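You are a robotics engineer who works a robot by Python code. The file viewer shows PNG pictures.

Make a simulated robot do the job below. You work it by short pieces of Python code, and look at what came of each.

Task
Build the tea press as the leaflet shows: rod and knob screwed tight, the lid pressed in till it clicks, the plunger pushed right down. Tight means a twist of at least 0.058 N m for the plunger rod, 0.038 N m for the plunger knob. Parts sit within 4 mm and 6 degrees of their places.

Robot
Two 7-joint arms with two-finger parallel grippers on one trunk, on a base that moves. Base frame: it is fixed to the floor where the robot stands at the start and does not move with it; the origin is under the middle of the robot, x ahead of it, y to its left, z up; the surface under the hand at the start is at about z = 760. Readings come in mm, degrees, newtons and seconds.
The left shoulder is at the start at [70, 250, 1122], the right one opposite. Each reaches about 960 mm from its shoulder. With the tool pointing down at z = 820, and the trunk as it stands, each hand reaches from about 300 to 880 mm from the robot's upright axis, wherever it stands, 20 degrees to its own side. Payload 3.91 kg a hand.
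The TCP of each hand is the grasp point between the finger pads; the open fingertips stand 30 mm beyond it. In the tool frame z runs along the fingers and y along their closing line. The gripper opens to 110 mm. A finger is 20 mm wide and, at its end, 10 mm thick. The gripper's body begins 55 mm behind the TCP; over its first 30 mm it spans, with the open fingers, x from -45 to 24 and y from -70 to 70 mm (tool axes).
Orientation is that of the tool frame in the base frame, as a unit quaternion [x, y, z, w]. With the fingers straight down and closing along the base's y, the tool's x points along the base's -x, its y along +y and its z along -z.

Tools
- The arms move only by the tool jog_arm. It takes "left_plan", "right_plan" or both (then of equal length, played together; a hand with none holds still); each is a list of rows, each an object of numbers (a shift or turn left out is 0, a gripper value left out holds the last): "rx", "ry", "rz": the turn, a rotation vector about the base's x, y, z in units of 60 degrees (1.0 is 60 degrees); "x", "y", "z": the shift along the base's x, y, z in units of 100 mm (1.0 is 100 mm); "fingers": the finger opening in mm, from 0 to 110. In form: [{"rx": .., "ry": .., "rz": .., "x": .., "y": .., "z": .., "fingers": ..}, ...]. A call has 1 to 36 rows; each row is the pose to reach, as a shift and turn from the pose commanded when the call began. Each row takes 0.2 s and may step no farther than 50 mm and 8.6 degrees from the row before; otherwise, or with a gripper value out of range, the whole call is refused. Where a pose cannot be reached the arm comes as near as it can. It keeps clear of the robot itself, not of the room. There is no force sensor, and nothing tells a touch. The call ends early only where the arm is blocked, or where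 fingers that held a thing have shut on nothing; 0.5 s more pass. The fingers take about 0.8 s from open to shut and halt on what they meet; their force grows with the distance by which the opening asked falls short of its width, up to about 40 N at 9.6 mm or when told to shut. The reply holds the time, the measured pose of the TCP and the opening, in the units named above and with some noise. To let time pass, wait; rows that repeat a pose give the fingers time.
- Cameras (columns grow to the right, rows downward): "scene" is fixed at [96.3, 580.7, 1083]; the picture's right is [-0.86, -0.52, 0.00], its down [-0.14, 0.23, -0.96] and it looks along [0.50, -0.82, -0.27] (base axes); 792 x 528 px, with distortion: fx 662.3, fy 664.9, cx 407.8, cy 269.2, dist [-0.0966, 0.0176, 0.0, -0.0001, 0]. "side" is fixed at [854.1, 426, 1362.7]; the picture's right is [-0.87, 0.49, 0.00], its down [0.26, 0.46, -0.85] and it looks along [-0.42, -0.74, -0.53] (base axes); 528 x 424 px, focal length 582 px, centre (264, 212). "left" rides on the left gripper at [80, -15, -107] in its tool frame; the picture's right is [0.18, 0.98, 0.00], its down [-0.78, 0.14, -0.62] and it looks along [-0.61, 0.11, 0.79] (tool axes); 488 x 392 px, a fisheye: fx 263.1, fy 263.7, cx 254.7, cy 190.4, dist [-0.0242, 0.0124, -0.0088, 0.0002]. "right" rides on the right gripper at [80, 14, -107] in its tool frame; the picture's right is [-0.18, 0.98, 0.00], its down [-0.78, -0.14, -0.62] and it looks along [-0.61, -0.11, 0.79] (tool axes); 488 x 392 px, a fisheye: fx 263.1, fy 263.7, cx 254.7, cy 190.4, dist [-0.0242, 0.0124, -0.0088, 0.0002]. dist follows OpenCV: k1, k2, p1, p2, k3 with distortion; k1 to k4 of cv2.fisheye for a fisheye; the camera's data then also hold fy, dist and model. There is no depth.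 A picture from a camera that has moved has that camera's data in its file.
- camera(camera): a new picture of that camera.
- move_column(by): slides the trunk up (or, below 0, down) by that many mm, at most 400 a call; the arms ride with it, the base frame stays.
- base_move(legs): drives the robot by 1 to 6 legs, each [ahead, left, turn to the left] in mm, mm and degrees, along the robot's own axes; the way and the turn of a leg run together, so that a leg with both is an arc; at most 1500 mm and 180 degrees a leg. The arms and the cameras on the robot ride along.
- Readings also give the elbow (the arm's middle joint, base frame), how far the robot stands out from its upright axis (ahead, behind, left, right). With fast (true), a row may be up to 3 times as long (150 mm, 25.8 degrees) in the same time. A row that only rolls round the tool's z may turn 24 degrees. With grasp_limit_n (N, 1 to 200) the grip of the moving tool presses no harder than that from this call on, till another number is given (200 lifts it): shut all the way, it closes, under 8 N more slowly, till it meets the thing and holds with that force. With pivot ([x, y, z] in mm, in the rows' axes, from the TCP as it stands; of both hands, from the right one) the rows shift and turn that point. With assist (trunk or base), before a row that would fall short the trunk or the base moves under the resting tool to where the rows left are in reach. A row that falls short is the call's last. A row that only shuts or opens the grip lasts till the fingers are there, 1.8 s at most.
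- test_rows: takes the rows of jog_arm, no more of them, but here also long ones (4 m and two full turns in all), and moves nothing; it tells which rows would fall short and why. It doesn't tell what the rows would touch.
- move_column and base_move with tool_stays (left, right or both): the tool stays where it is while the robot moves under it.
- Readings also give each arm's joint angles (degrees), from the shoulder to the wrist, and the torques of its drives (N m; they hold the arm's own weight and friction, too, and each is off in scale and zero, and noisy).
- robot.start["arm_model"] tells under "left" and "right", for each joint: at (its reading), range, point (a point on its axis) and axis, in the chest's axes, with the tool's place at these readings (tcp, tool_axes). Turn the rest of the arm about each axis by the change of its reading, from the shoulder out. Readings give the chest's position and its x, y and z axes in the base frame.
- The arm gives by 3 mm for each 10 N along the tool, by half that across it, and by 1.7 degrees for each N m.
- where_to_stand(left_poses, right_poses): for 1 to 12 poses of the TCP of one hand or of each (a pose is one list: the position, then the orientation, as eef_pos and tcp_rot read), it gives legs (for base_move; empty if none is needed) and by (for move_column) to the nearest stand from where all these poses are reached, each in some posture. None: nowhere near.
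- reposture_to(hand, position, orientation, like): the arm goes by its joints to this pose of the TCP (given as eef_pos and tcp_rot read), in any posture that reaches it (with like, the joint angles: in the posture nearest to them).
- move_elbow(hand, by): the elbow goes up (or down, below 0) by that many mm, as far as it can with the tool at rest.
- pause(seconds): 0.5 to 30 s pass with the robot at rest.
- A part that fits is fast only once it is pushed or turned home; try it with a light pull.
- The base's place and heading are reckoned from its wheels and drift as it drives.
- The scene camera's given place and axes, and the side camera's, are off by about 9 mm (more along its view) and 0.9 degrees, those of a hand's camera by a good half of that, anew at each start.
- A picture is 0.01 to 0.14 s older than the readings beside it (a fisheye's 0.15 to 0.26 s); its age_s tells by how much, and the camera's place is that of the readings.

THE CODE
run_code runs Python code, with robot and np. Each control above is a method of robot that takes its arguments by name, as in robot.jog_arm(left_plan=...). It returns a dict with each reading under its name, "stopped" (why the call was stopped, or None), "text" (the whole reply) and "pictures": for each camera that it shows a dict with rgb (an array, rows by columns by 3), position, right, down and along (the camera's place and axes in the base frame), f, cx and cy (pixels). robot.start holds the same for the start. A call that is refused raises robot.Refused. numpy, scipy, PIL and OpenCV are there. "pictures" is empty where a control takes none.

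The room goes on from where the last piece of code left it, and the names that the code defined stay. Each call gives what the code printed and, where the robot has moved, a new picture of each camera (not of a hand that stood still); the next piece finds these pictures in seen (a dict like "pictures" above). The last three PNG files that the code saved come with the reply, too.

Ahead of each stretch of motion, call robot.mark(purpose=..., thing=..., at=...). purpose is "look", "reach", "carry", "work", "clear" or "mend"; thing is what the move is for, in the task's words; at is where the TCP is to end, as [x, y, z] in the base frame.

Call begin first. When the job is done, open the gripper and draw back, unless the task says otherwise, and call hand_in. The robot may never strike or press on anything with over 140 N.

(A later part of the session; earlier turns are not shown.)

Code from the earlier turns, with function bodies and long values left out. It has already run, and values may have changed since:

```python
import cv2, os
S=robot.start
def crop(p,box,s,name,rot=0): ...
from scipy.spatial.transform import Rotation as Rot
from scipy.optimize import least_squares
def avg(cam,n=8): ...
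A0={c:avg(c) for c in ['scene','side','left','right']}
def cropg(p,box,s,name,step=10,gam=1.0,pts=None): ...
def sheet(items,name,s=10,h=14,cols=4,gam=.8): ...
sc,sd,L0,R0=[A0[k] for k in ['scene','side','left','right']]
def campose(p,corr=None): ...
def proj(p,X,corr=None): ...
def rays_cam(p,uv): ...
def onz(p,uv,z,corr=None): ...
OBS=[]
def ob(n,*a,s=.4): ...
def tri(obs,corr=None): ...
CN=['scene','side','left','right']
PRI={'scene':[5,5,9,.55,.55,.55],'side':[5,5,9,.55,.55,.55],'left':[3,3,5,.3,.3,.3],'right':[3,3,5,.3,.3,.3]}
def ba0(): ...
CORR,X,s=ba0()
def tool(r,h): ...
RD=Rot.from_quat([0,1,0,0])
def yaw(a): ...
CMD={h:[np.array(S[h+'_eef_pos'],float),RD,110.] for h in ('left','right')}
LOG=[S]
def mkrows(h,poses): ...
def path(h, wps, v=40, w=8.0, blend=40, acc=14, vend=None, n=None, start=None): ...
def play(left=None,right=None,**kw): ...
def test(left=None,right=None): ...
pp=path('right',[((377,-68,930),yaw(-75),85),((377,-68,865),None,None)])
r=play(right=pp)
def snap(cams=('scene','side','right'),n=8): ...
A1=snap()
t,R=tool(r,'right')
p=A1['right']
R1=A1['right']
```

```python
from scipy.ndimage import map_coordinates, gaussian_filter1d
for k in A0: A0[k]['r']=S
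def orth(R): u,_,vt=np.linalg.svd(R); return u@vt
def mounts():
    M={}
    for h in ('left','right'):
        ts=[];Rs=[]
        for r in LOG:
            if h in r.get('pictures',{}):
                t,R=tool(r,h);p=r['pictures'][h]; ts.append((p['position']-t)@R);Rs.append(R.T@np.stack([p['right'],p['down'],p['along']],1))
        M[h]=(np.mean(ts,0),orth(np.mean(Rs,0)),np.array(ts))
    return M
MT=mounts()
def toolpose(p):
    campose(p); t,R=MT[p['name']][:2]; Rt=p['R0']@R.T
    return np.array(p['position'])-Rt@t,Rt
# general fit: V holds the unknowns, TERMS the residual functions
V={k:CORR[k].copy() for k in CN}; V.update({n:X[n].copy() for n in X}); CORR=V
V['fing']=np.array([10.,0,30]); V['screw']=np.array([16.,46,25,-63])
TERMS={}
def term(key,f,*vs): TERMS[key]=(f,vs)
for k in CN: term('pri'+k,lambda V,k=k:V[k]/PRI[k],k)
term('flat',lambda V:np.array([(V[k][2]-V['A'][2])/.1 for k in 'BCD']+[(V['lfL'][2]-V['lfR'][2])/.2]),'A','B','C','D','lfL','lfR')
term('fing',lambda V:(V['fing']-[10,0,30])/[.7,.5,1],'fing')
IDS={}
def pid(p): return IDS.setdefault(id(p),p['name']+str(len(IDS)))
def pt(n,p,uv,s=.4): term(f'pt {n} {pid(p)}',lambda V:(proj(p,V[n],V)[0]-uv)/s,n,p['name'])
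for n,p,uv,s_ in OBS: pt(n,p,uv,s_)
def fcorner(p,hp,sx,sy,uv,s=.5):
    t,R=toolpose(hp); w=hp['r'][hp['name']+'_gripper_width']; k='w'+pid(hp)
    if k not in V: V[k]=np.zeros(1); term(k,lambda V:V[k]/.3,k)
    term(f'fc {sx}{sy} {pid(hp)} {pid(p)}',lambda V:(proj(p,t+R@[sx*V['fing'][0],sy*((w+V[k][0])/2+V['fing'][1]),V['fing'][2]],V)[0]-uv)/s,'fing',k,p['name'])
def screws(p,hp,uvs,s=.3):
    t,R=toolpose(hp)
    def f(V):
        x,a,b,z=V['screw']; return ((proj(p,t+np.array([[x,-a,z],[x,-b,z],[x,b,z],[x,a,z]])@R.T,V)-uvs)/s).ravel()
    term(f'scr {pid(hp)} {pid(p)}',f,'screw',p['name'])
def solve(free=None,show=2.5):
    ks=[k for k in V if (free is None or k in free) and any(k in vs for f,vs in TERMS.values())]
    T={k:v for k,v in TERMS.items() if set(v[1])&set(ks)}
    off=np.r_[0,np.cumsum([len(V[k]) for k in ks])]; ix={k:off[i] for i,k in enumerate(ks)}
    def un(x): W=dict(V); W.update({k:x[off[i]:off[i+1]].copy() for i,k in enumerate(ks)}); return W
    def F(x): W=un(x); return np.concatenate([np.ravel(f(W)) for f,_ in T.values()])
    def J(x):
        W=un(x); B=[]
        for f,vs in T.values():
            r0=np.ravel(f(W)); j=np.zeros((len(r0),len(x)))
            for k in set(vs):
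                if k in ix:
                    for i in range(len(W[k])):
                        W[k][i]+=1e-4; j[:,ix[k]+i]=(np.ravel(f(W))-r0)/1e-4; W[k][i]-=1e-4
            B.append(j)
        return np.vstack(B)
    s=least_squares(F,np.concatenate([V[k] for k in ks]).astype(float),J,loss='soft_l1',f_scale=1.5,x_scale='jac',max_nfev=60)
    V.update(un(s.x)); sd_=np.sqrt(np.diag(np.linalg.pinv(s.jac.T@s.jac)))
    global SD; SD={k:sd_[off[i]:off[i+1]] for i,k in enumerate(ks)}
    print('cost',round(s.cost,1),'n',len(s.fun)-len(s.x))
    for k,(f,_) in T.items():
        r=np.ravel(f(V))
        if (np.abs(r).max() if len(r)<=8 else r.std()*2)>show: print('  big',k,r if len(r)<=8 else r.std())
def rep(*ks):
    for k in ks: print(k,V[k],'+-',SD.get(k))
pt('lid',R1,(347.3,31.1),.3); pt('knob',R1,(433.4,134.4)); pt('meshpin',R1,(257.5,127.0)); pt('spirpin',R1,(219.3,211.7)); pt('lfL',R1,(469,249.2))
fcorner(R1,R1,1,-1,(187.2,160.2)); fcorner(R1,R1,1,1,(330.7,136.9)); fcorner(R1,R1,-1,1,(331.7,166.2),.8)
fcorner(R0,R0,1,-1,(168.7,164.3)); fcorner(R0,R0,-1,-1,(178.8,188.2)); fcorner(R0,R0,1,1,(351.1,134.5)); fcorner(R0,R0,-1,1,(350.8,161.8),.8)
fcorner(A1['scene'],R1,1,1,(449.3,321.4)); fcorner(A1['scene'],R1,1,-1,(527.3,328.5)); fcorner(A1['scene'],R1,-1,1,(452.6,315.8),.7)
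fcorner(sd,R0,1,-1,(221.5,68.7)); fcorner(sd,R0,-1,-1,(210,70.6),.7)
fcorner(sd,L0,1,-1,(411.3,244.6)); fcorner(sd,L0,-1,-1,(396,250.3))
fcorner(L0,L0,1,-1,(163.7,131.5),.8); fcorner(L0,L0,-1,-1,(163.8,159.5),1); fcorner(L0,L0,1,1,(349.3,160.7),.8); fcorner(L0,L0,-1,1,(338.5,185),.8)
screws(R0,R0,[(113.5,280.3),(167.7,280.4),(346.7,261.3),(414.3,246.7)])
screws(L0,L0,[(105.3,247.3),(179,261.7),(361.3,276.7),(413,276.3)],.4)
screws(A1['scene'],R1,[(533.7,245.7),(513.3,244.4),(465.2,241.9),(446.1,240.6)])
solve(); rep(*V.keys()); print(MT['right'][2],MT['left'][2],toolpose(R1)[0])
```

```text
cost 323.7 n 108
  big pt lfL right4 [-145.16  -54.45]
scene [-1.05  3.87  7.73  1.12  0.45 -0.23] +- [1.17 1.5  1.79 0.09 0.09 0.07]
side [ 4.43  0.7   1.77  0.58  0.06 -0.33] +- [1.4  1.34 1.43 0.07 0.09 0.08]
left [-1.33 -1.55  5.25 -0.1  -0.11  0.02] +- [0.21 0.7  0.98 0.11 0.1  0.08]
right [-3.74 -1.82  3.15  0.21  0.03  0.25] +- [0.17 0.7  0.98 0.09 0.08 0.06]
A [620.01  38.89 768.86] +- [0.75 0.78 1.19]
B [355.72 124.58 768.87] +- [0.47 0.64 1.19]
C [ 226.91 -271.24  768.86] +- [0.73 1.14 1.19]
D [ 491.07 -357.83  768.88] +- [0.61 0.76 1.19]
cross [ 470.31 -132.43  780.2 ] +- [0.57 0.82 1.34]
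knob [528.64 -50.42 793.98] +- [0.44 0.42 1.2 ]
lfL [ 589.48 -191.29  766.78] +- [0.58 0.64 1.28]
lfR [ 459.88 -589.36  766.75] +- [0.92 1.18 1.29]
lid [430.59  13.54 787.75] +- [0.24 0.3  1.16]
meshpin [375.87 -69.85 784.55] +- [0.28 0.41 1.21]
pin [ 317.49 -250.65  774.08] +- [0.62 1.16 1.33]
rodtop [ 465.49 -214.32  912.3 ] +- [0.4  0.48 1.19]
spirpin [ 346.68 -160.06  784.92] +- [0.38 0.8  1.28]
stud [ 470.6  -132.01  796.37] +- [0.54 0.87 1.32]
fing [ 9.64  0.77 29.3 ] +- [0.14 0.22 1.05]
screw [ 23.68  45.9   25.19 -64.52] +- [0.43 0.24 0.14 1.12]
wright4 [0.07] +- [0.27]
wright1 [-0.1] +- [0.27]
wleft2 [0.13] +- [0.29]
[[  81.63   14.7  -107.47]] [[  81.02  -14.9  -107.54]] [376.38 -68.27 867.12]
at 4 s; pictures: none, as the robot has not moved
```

```python
del TERMS['pt lfL right4']
def chan(p,mode):
    a=p['f32']
    if mode=='rb': return (a[...,0]-a[...,2])[...,None]
    return a
def edges(p,P3,T3,mode='rgb',half=2.0,thr=4):
    uv=proj(p,P3); tg=proj(p,P3+T3*.05)-uv; tg/=np.linalg.norm(tg,axis=1)[:,None]; n=np.c_[tg[:,1],-tg[:,0]]
    im=chan(p,mode); s=np.arange(-half-1.5,half+1.51,.1); Q=uv[:,None]+s[None,:,None]*n[:,None]
    g=0
    for c in range(im.shape[2]):
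        pr=sum(map_coordinates(im[...,c],[Q[...,1]+o*tg[:,1:2],Q[...,0]+o*tg[:,0:1]],order=1,mode='nearest') for o in (-.7,0,.7))/3
        g=g+(gaussian_filter1d(pr,5,axis=1,order=1)*10)**2
    g=np.sqrt(g)[:,15:-15];s=s[15:-15]; i=g.argmax(1); H,W=im.shape[:2]
    ok=(i>0)&(i<len(s)-1)&(g.max(1)>thr)&(uv[:,0]>3)&(uv[:,1]>3)&(uv[:,0]<W-4)&(uv[:,1]<H-4)
    return uv+s[i][:,None]*n,n,ok
EDG={}
def circ(key,p,geo,vs,arc='all',mode='rgb',half=2.0,s=.5,N=48,thr=4,keep=None):
    # geo(V)->(centre, radius[, R]); arc: far / near half as seen from the camera
    def pts(V,th):
        g=geo(V); u=np.c_[np.cos(th),np.sin(th),0*th]
        return g[0]+g[1]*(u@g[2].T if len(g)>2 else u)
    th=np.linspace(0,2*np.pi,N,endpoint=False); P3=pts(V,th); c=geo(V)[0]
    d=campose(p)[0]-P3; d[:,2]=0; cs=((P3-c)*d).sum(1)/np.linalg.norm(d,axis=1)/np.linalg.norm(P3-c,axis=1)
    uv,n,ok=edges(p,P3,(pts(V,th+1e-3)-P3)*1e3/geo(V)[1],mode,half,thr)
    if arc=='far': ok&=cs<.05
    if arc=='near': ok&=cs>.05
    if keep is not None: ok&=keep(uv)
    th,uv,n=th[ok],uv[ok],n[ok]; k=f'c {key} {arc} {pid(p)}'; EDG[k]=(p,uv)
    if len(th)>2: term(k,lambda V:((proj(p,pts(V,th),V)-uv)*n).sum(1)/s,p['name'],*vs)
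def edg(p): return [uv for k,(q,uv) in EDG.items() if q is p and k in TERMS and len(uv)]
# discs: x, y, top z, radius, thickness
V['Mesh']=np.array([375.9,-69.9,780.5,33.3,2]);V['Spir']=np.array([346.7,-160,782.5,32,4]);V['Cross']=np.array([470.4,-132.3,780.5,30.5,2]);V['Lid']=np.array([430.6,13.5,786.5,39,7])
def disc(k,p,**kw):
    circ(k,p,lambda V:(V[k][:3],V[k][3]),[k],'far',**kw)
    circ(k,p,lambda V:(V[k][:3]-[0,0,V[k][4]],V[k][3]),[k],'near',**kw)
for it in range(2):
    hf=(2,1.2)[it]
    for p in (sc,sd,R1): disc('Mesh',p,mode='rb',half=hf)
    for p in (sc,sd,R0,L0,R1): circ('Lid',p,lambda V:(V['Lid'][:3],V['Lid'][3]),['Lid'],'far',mode='rb',half=hf)
    for p in (sc,sd): disc('Spir',p,half=hf)
    disc('Spir',R1,half=hf,keep=lambda uv:uv[:,0]>199)
    for p in (sc,sd,R0): disc('Cross',p,half=hf)
    disc('Cross',R1,half=hf,keep=lambda uv:uv[:,0]<333+(uv[:,1]-174)*.4)
    term('stud=cross',lambda V:(V['stud'][:2]-V['Cross'][:2])/.1,'stud','Cross');term('lid=Lid',lambda V:(V['lid'][:2]-V['Lid'][:2])/.1,'lid','Lid')
    solve()
rep('Mesh','Spir','Cross','Lid','meshpin','spirpin','stud','A','right','fing','lid','knob','rodtop')
cropg(R1,(170,0,410,245),5,'a.png',gam=.6,pts=edg(R1));cropg(sc,(365,315,575,415),6.5,'b.png',gam=.6,pts=edg(sc))
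```

```text
cost 147.8 n 624
  big c Spir near scene0 1.8378642757562127
  big c Cross far side3 1.5764318464628533
  big c Cross far right4 [ 0.03  0.31  0.59  0.86  1.13  1.18 -3.9   2.31]
cost 92.1 n 626
Mesh [375.87 -70.03 780.78  33.42   0.28] +- [0.12 0.24 1.13 0.1  0.25]
Spir [ 346.71 -160.18  783.35   33.23    3.18] +- [0.23 0.37 1.14 0.16 0.33]
Cross [ 470.48 -132.66  780.35   31.     -0.89] +- [0.17 0.24 1.13 0.13 0.34]
Lid [   430.59     13.36    787.64     38.67 452706.63] +- [0.15 0.22 1.12 0.13 0.  ]
meshpin [375.84 -69.82 784.78] +- [0.27 0.42 1.19]
spirpin [ 346.65 -159.95  785.07] +- [0.37 0.82 1.27]
stud [ 470.48 -132.65  796.42] +- [0.19 0.26 1.28]
A [619.69  38.6  768.99] +- [0.66 0.7  1.16]
right [-3.66 -1.68  3.32  0.28 -0.01  0.28] +- [0.15 0.68 0.93 0.06 0.06 0.05]
fing [ 9.63  0.74 29.28] +- [0.14 0.19 1.06]
lid [430.56  13.37 788.01] +- [0.16 0.23 1.14]
knob [528.41 -50.55 794.17] +- [0.37 0.39 1.18]
rodtop [ 465.41 -214.46  912.45] +- [0.37 0.45 1.18]
at 4 s; pictures: a.png, b.png
```

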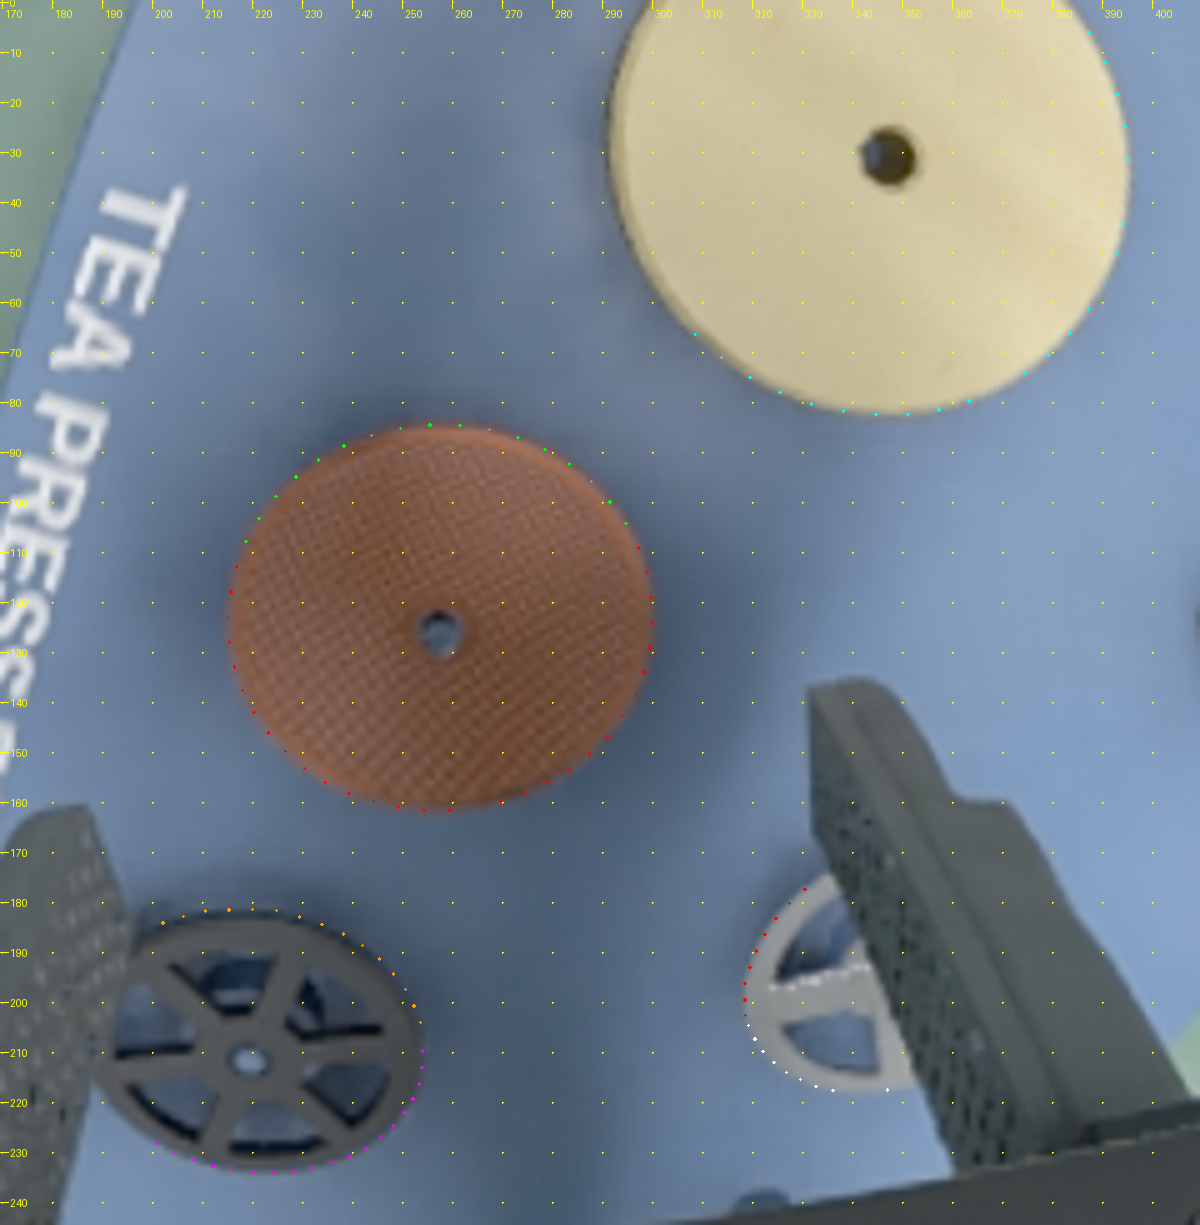

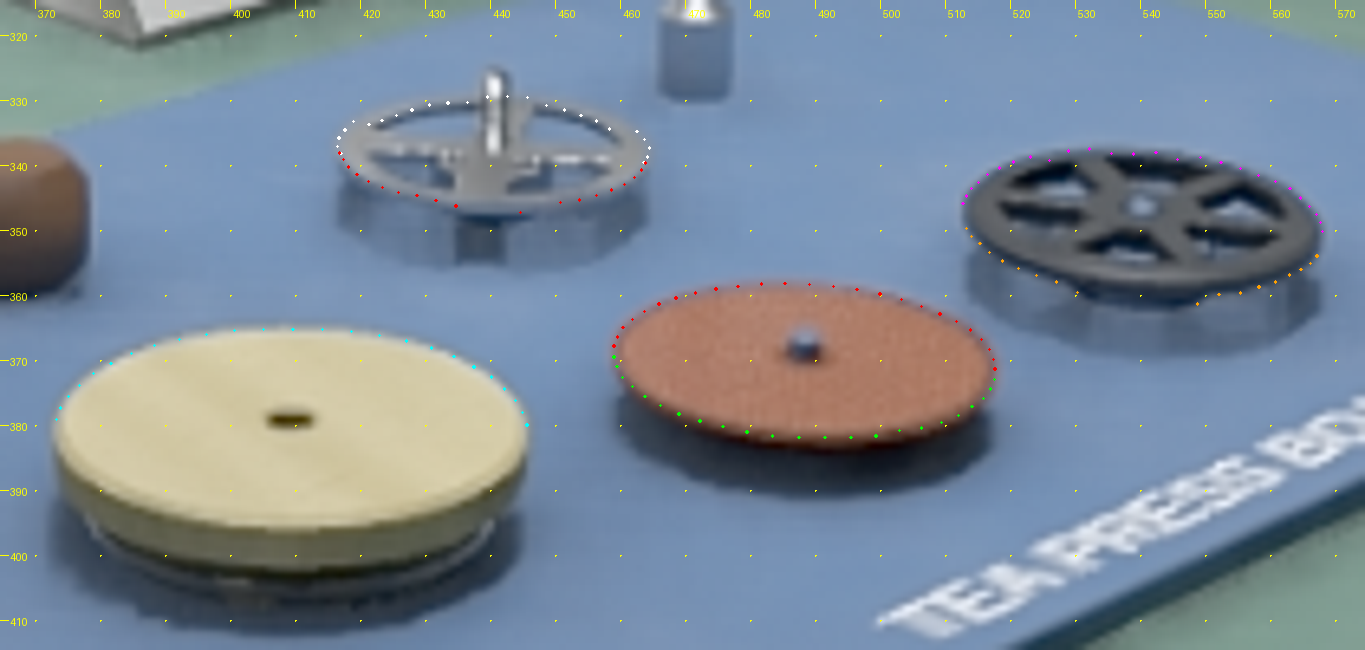

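```python
V['Lid'][4]=7; term('lidt',lambda V:V['Lid'][4:]-7,'Lid')
HP=[R0,R1]
def rebase(p): CMD[p['name']][0]=toolpose(p)[0].copy()
def info(p):
    h=p['name'];t,R=toolpose(p); print('tool',t,'cmd',CMD[h][0],'read-tool',np.array(p['r'][h+'_eef_pos'])-t,'rot',np.degrees((Rot.from_matrix(R)*CMD[h][1].inv()).as_rotvec()))
rebase(R1)
r=play(right=path('right',[((375.9,-70.0,804),None,78)],v=25,acc=10))
A2=snap();R2=A2['right'];HP.append(R2);info(R2)
def ring(c,r,N=72): th=np.linspace(0,2*np.pi,N,endpoint=False); return np.array(c)+r*np.c_[np.cos(th),np.sin(th),0*th]
cropg(R2,(150,80,430,270),5,'a.png',gam=.6,pts=[proj(R2,ring(V[k][:3],V[k][3])) for k in ('Mesh','Cross','Lid','Spir')])
cropg(A2['scene'],(425,315,565,405),8,'b.png',gam=.6)
```

```text
right 6 rows t 5.5 cmd [375.9 -70.  804. ] is [374.4, -67.7, 802.7] roterr [-0.2   0.3  -0.14] w 78.6 
  q [76.5, 30.2, -98.9, 128.1, -108.9, 85.4, -5.2] tau [19.22, -0.93, 7.64, 2.72, 0.11, -0.05, -0.07] elbow [415.9, -434.9, 1033.5]
tool [374.97 -68.8  802.33] cmd [375.9 -70.  804. ] read-tool [-0.57  1.1   0.37] rot [-0.24  0.42  0.08]
at 6 s; pictures: scene, right, side, a.png, b.png
```

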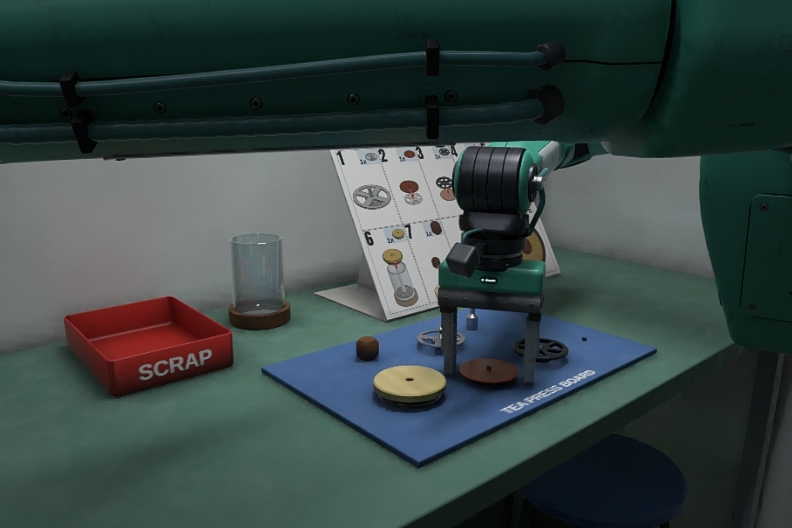

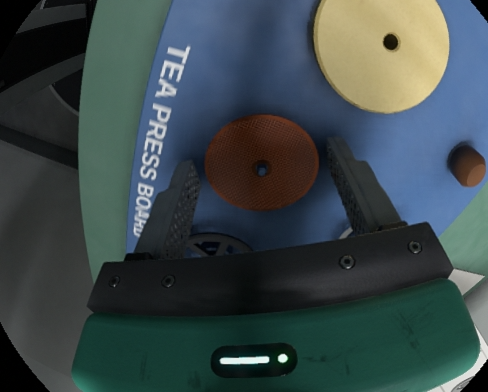

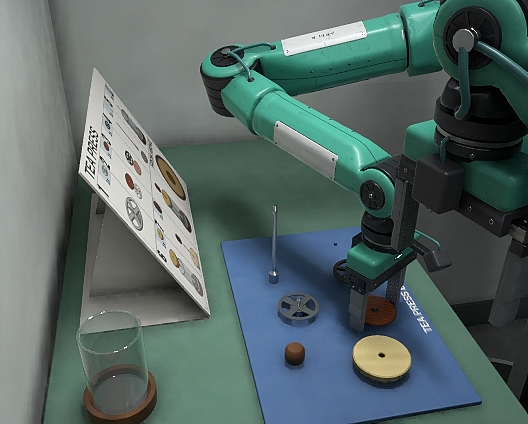

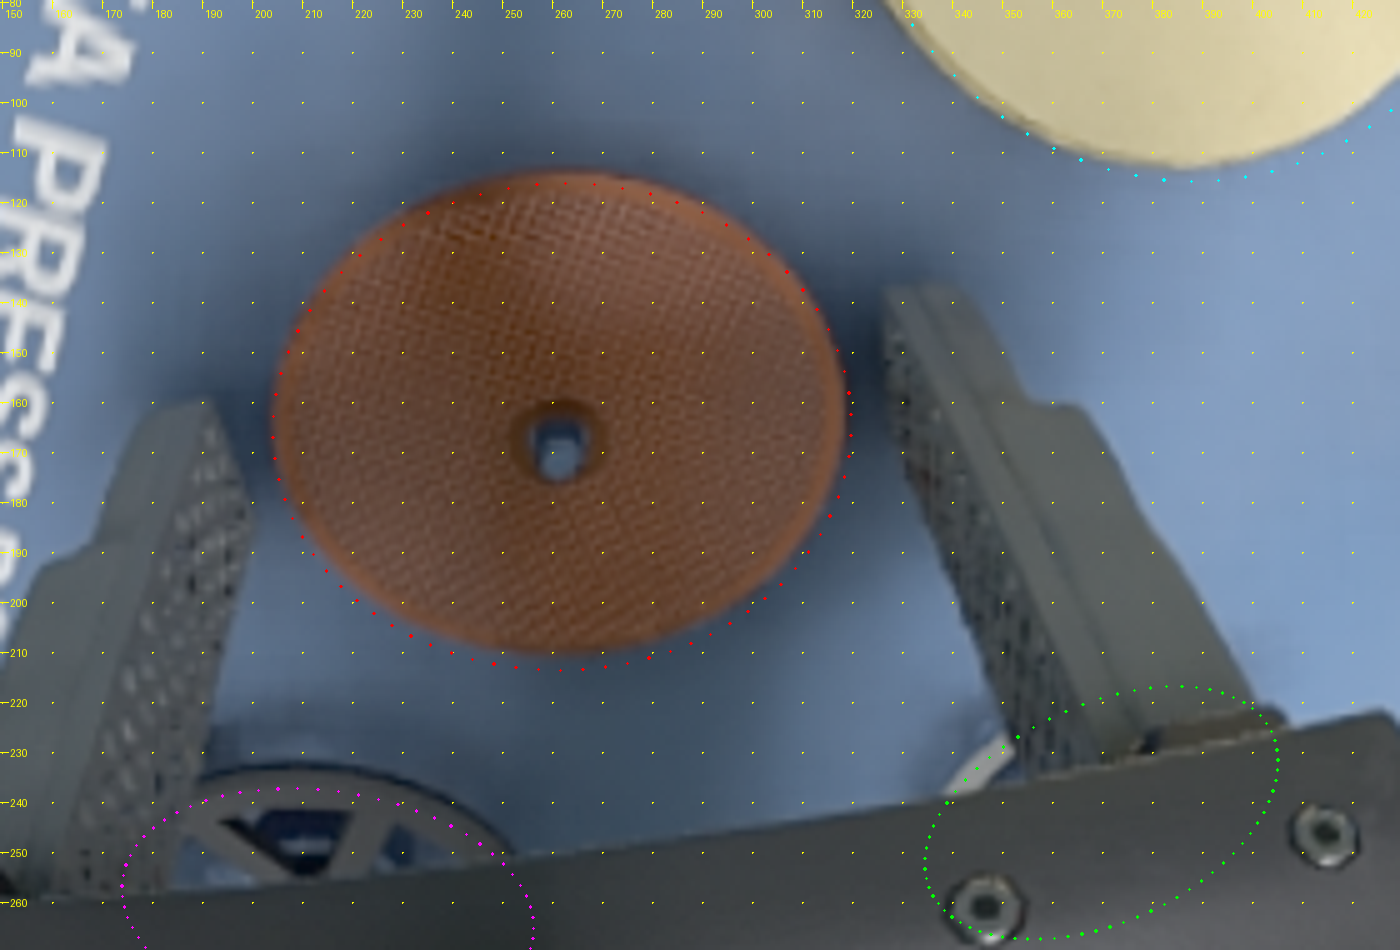

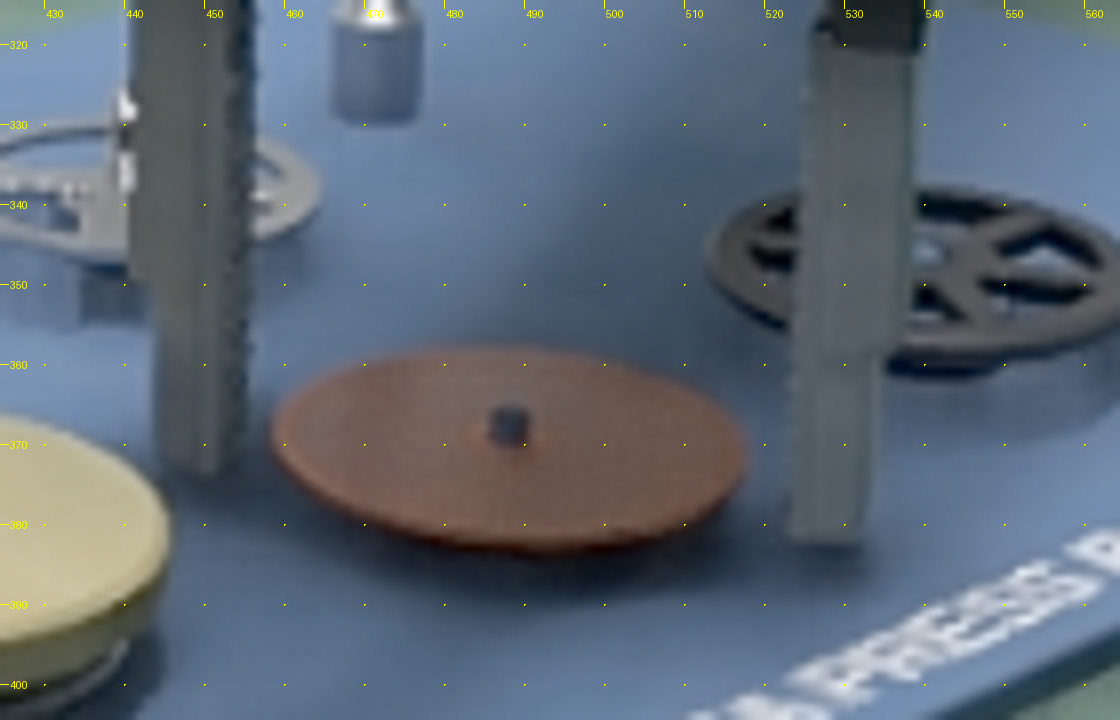

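```python
B2=snap();info(B2['right']); print(R2['position'],B2['right']['position'],seen['right']['position'],R2['along']*100,B2['right']['along']*100,R2['age_s'],B2['right']['age_s'])
def shift(a,b,box):
    f=lambda p:p['f32'][box[1]:box[3],box[0]:box[2]].mean(2).astype(np.float32)
    W=np.eye(2,3,dtype=np.float32); _,W=cv2.findTransformECC(f(a),f(b),W,cv2.MOTION_TRANSLATION); return W[:,2]
print(shift(R2,B2['right'],(205,105,320,220)),shift(A2['scene'],B2['scene'],(440,240,545,310)))
cropg(B2['right'],(150,80,430,270),5,'a.png',gam=.6,pts=[proj(B2['right'],ring(V[k][:3],V[k][3])) for k in ('Mesh','Cross','Lid','Spir')])
def fpts(hp):
    t,R=toolpose(hp);w=hp['r'][hp['name']+'_gripper_width']/2+V['fing'][1];x,a,b,z=V['screw']
    return t+np.array([[sx*V['fing'][0],sy*w,V['fing'][2]] for sx in(1,-1) for sy in (1,-1)]+[[x,-a,z],[x,-b,z],[x,b,z],[x,a,z]])@R.T
cropg(B2['scene'],(425,265,565,405),8,'b.png',gam=.6,pts=[proj(sc,fpts(B2['right']))])
```

```text
tool [374.97 -68.8  802.33] cmd [375.9 -70.  804. ] read-tool [-0.57  1.1   0.37] rot [-0.24  0.42  0.08]
[368.7  14.3 909.5] [368.7  14.3 909.5] [368.7  14.3 909.5] [  4.65 -61.79 -78.48] [  4.65 -61.79 -78.48] 0.21 0.21
[-0.01  0.  ] [0. 0.]
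at 6 s; pictures: a.png, b.png
```

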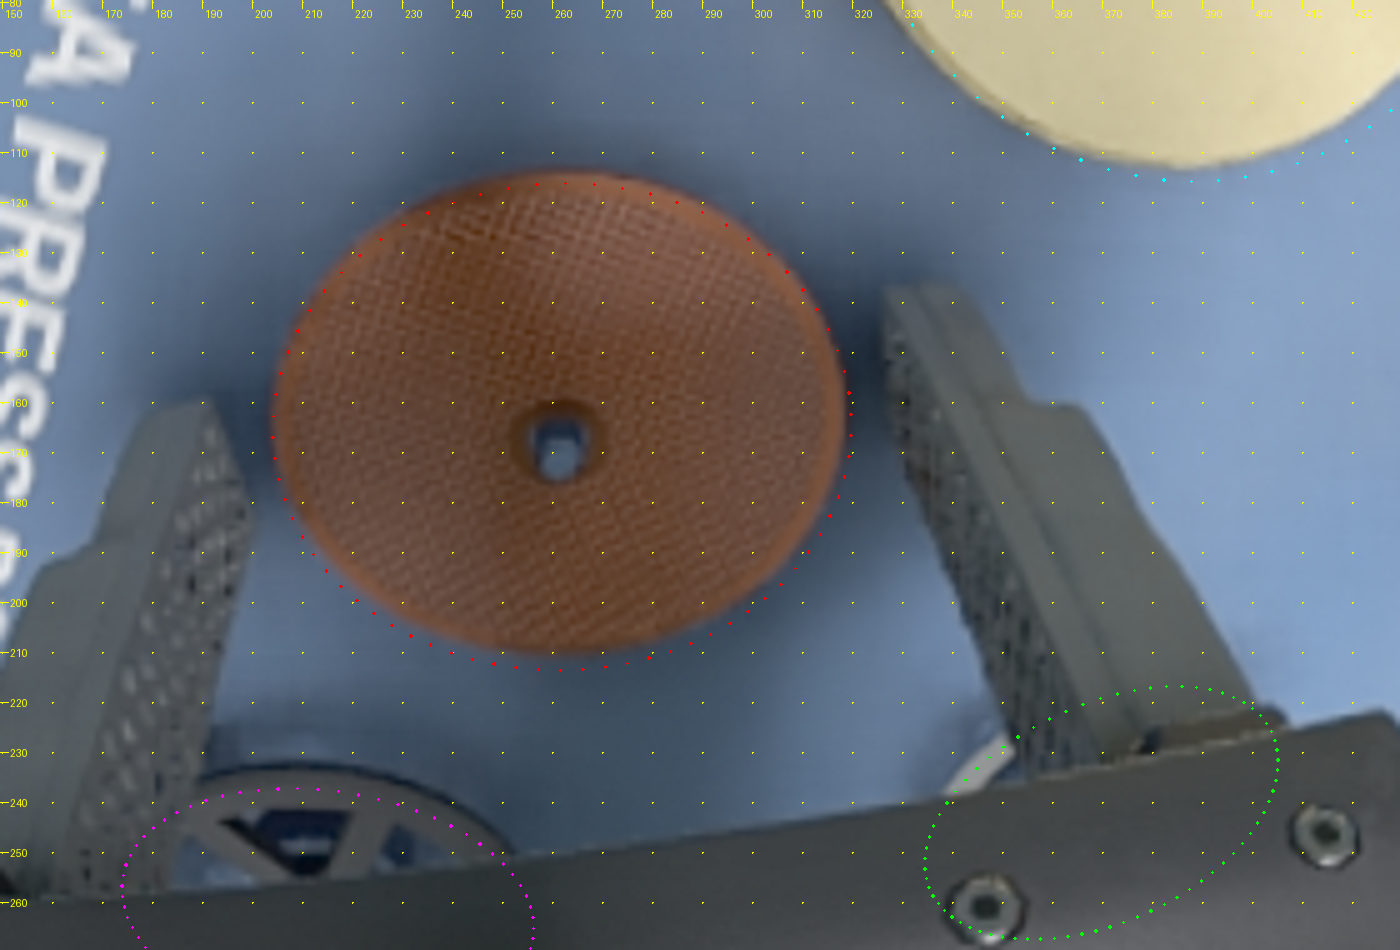

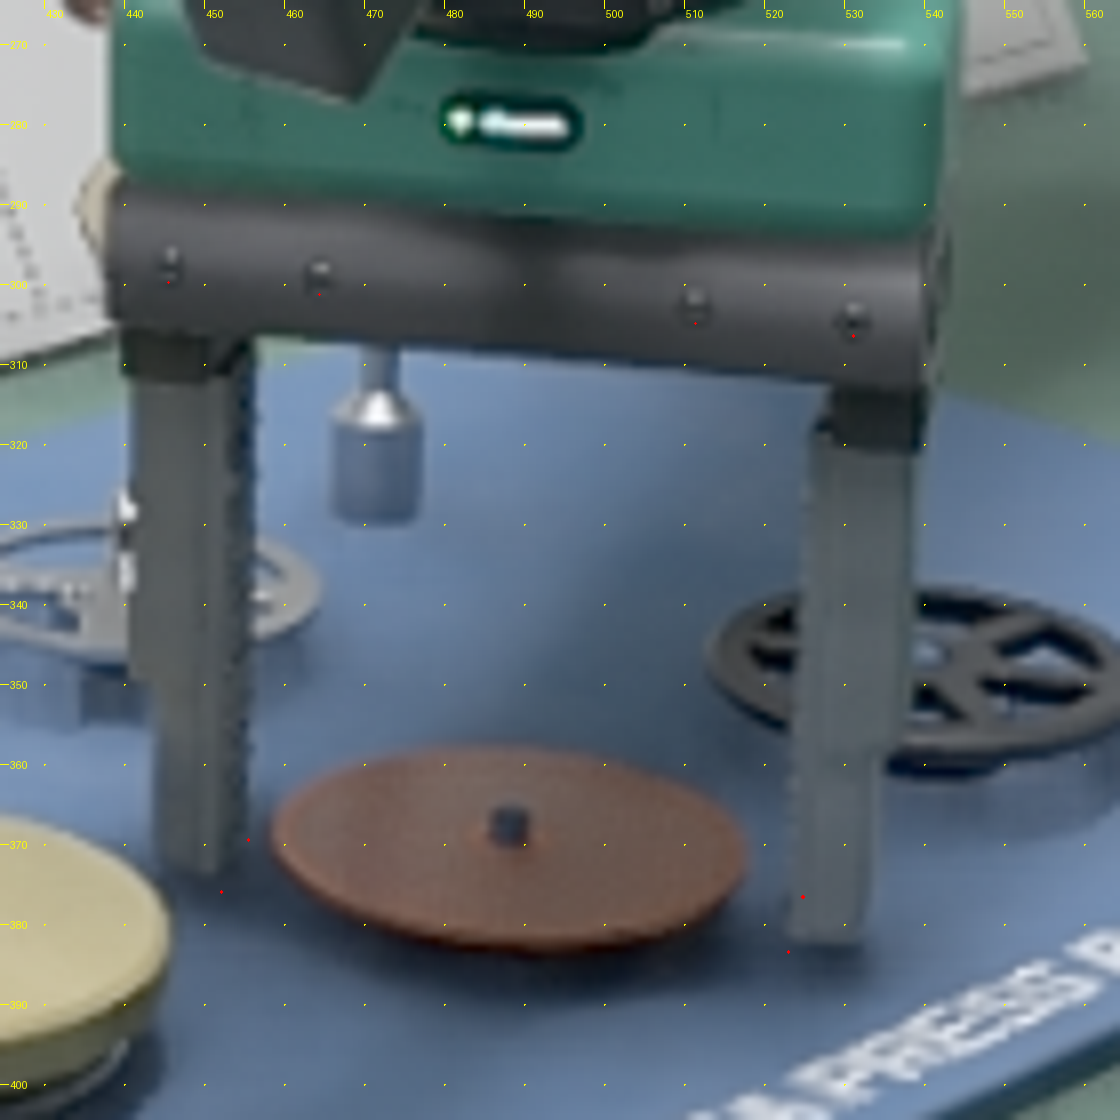

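```python
MN={'right':(np.array([80.,14,-107]),orth(np.array([[-.18,.98,0],[-.78,-.14,-.62],[-.61,-.11,.79]]).T)),
    'left':(np.array([80.,-15,-107]),orth(np.array([[.18,.98,0],[-.78,.14,-.62],[-.61,.11,.79]]).T))}
for h in MN: V['off'+h]=np.zeros(6); term('off'+h,lambda V,h=h:V['off'+h]/[3,3,3,.3,.3,.3],'off'+h); V['gm'+h]=np.zeros(6); term('gm'+h,lambda V,h=h:V['gm'+h]/[1.5,1.5,1.5,.3,.3,.3],'gm'+h)
def toolpose(p,W=None):
    W=V if W is None else W; d=W[p['key']]
    return p['c0']+d[:3],cv2.Rodrigues(np.radians(d[3:]))[0]@p['cR']
def campose(p,corr=None):
    W=V if corr is None else corr; c=W[p['name']]
    if 'R0' not in p: p['R0']=orth(np.stack([p['right'],p['down'],p['along']],1))
    if 'key' in p:
        tt,Rt=toolpose(p,W); m,M=MN[p['name']]; t,R=tt+Rt@m,Rt@M
    else: t,R=np.array(p['position']),p['R0']
    return t+R@c[:3],R@cv2.Rodrigues(np.radians(c[3:]))[0]
def rv(R): return np.degrees(Rot.from_matrix(R).as_rotvec())
def reg(p,cmd=None,sc_=(.6,.15)):
    h=p['name'];k='T'+pid(p);p['key']=k; c=CMD[h] if cmd is None else cmd
    p['c0']=np.array(c[0],float);p['cR']=c[1].as_matrix();V[k]=V['off'+h].copy(); campose(p)
    t1,R1_=tool(p['r'],h)
    def f(V):
        t,R=toolpose(p,V);m,M=MN[h];g=V['gm'+h]
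        return np.r_[(t-t1)/.8,rv(R@R1_.T)/.2,(t+R@(m+g[:3])-p['position'])/.8,rv(R@cv2.Rodrigues(np.radians(g[3:]))[0]@M@p['R0'].T)/.2]
    term('rd'+k,f,k,'gm'+h)
    term('cm'+k,lambda V:(V[k]-V['off'+h])/np.repeat(sc_,3),k,'off'+h)
reg(R0,(S['right_eef_pos'],RD),(5,1));reg(L0,(S['left_eef_pos'],RD),(3,1));reg(R1,((376.38,-68.27,867.12),yaw(-75)));reg(R2)
KEEP=[A0,A1,A2,B2]
def fixdeps():
    hs=[k[1:] for k in V if k.startswith('Tright') or k.startswith('Tleft')]
    for k,(f,vs) in list(TERMS.items()):
        add=['T'+n for n in hs if n in k.split() and 'T'+n not in vs]
        if add: TERMS[k]=(f,tuple(vs)+tuple(add))
def fcorner(p,hp,sx,sy,uv,s=.5):
    w=hp['r'][hp['name']+'_gripper_width']; k='w'+pid(hp)
    if k not in V: V[k]=np.zeros(1); term(k,lambda V:V[k]/.3,k)
    def f(V):
        t,R=toolpose(hp,V); return (proj(p,t+R@[sx*V['fing'][0],sy*((w+V[k][0])/2+V['fing'][1]),V['fing'][2]],V)[0]-uv)/s
    term(f'fc {sx}{sy} {pid(hp)} {pid(p)}',f,'fing',k,p['name'])
def screws(p,hp,uvs,s=.3):
    def f(V):
        t,R=toolpose(hp,V);x,a,b,z=V['screw']; return ((proj(p,t+np.array([[x,-a,z],[x,-b,z],[x,b,z],[x,a,z]])@R.T,V)-uvs)/s).ravel()
    term(f'scr {pid(hp)} {pid(p)}',f,'screw',p['name'])
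fcorner(R1,R1,1,-1,(187.2,160.2)); fcorner(R1,R1,1,1,(330.7,136.9)); fcorner(R1,R1,-1,1,(331.7,166.2),.8)
fcorner(R0,R0,1,-1,(168.7,164.3)); fcorner(R0,R0,-1,-1,(178.8,188.2)); fcorner(R0,R0,1,1,(351.1,134.5)); fcorner(R0,R0,-1,1,(350.8,161.8),.8)
fcorner(A1['scene'],R1,1,1,(449.3,321.4)); fcorner(A1['scene'],R1,1,-1,(527.3,328.5)); fcorner(A1['scene'],R1,-1,1,(452.6,315.8),.7)
fcorner(sd,R0,1,-1,(221.5,68.7)); fcorner(sd,R0,-1,-1,(210,70.6),.7)
fcorner(sd,L0,1,-1,(411.3,244.6)); fcorner(sd,L0,-1,-1,(396,250.3))
fcorner(L0,L0,1,-1,(163.7,131.5),.8); fcorner(L0,L0,-1,-1,(163.8,159.5),1); fcorner(L0,L0,1,1,(349.3,160.7),.8); fcorner(L0,L0,-1,1,(338.5,185),.8)
screws(R0,R0,[(113.5,280.3),(167.7,280.4),(346.7,261.0),(414.6,246.4)])
screws(L0,L0,[(105.3,247.3),(179,261.7),(361.3,276.7),(413,276.3)],.4)
screws(A1['scene'],R1,[(533.7,245.7),(513.3,244.4),(465.2,241.9),(446.1,240.6)])
screws(A2['scene'],R2,[(531.2,304.4),(511.5,302.6),(464.5,298.9),(445.8,297.5)])
fcorner(A2['scene'],R2,1,-1,(523,382.4));fcorner(A2['scene'],R2,1,1,(452,374));fcorner(R2,R2,1,-1,(191.3,158.8)); fcorner(R2,R2,1,1,(326.2,137))
_solve=solve
def solve(*a,**k): fixdeps(); _solve(*a,**k)
solve()
for hf in (2,1.2):
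    disc('Mesh',R2,mode='rb',half=hf); circ('Lid',R2,lambda V:(V['Lid'][:3],V['Lid'][3]),['Lid'],'far',mode='rb',half=hf)
    solve()
rep('Mesh','Spir','Cross','stud','A','right','fing','offright','gmright',R0['key'],R1['key'],R2['key'])
t,R=toolpose(R2);print('mesh in tool',(V['Mesh'][:3]-t)@R)
```

```text
cost 94.3 n 691
cost 99.8 n 763
cost 100.0 n 763
Mesh [375.17 -69.32 779.59  33.46   0.29] +- [0.47 0.52 1.23 0.11 0.23]
Spir [ 345.87 -159.48  782.18   33.26    3.16] +- [0.53 0.61 1.24 0.17 0.34]
Cross [ 470.05 -132.15  779.02   31.16   -1.04] +- [0.48 0.52 1.24 0.14 0.34]
stud [ 470.06 -132.14  795.24] +- [0.49 0.53 1.36]
A [619.69  39.69 767.83] +- [0.89 0.9  1.26]
right [-3.3  -2.42  1.22  0.36  0.04  0.3 ] +- [0.18 0.71 0.94 0.12 0.08 0.07]
fing [ 9.73  1.02 29.43] +- [0.14 0.2  1.01]
offright [-0.88  0.89 -0.94 -0.08  0.09 -0.09] +- [0.64 0.73 0.76 0.14 0.13 0.14]
gmright [ 1.19  0.87 -0.51 -0.01 -0.02 -0.08] +- [0.62 0.61 0.74 0.13 0.14 0.14]
Tright1 [-0.2  -0.07 -0.04  0.01  0.14 -0.03] +- [0.56 0.58 0.6  0.09 0.12 0.11]
Tright4 [-0.55  0.29 -1.38 -0.02  0.05 -0.02] +- [0.45 0.5  0.6  0.12 0.09 0.1 ]
Tright6 [-1.27  1.57 -0.57 -0.16  0.15 -0.18] +- [0.46 0.49 0.63 0.12 0.1  0.11]
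mesh in tool [-0.95  0.37 23.84]
at 6 s; pictures: none, as the robot has not moved
```

```python
def grip(h,f,n=1,**kw): return play(**{h:[(CMD[h][0],CMD[h][1],f)]*n},**kw)
r=grip('right',0,grasp_limit_n=15)
if 60<r['right_gripper_width']<70:
    robot.mark(purpose='carry',thing='mesh disc',at=[470.8,-132.8,806])
    r=play(right=path('right',[((375.9,-70,845),None,None,20),((470.8,-132.8,845),None,None,30),((470.8,-132.8,826),None,None,12)],blend=20,acc=10))
A3=snap();R3=A3['right'];reg(R3)
cropg(R3,(60,0,430,270),3.8,'a.png',gam=.6,pts=[proj(R3,ring(V[k][:3],V[k][3])) for k in ('Cross','Lid','Spir')])
cropg(A3['scene'],(380,230,500,370),8,'b.png',gam=.6,pts=[proj(sc,fpts(R3))])
cropg(A3['side'],(250,230,410,335),8,'c.png',gam=.6,pts=[proj(sd,fpts(R3))])
```

```text
right 1 rows t 7.2 cmd [375.9 -70.  804. ] is [375.2, -67.7, 803.5] roterr [-0.09  0.07 -0.05] w 66.1 
  q [76.5, 30.3, -98.8, 128.3, -109.0, 85.4, -5.2] tau [18.09, -0.21, 6.25, 1.54, 0.25, -0.03, -0.11] elbow [416.3, -431.8, 1033.9]
right 9 rows t 10.2 cmd [ 470.8 -132.8  826. ] is [469.7, -133.2, 825.1] roterr [ 0.14  0.18 -0.21] w 66.1 
  q [80.6, 39.9, -95.6, 119.1, -102.0, 83.3, -24.7] tau [20.98, -0.75, 7.98, 1.39, 0.2, 0.03, -0.1] elbow [383.6, -489.6, 1064.2]
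at 10 s; pictures: scene, right, side, a.png, b.png, c.png
```

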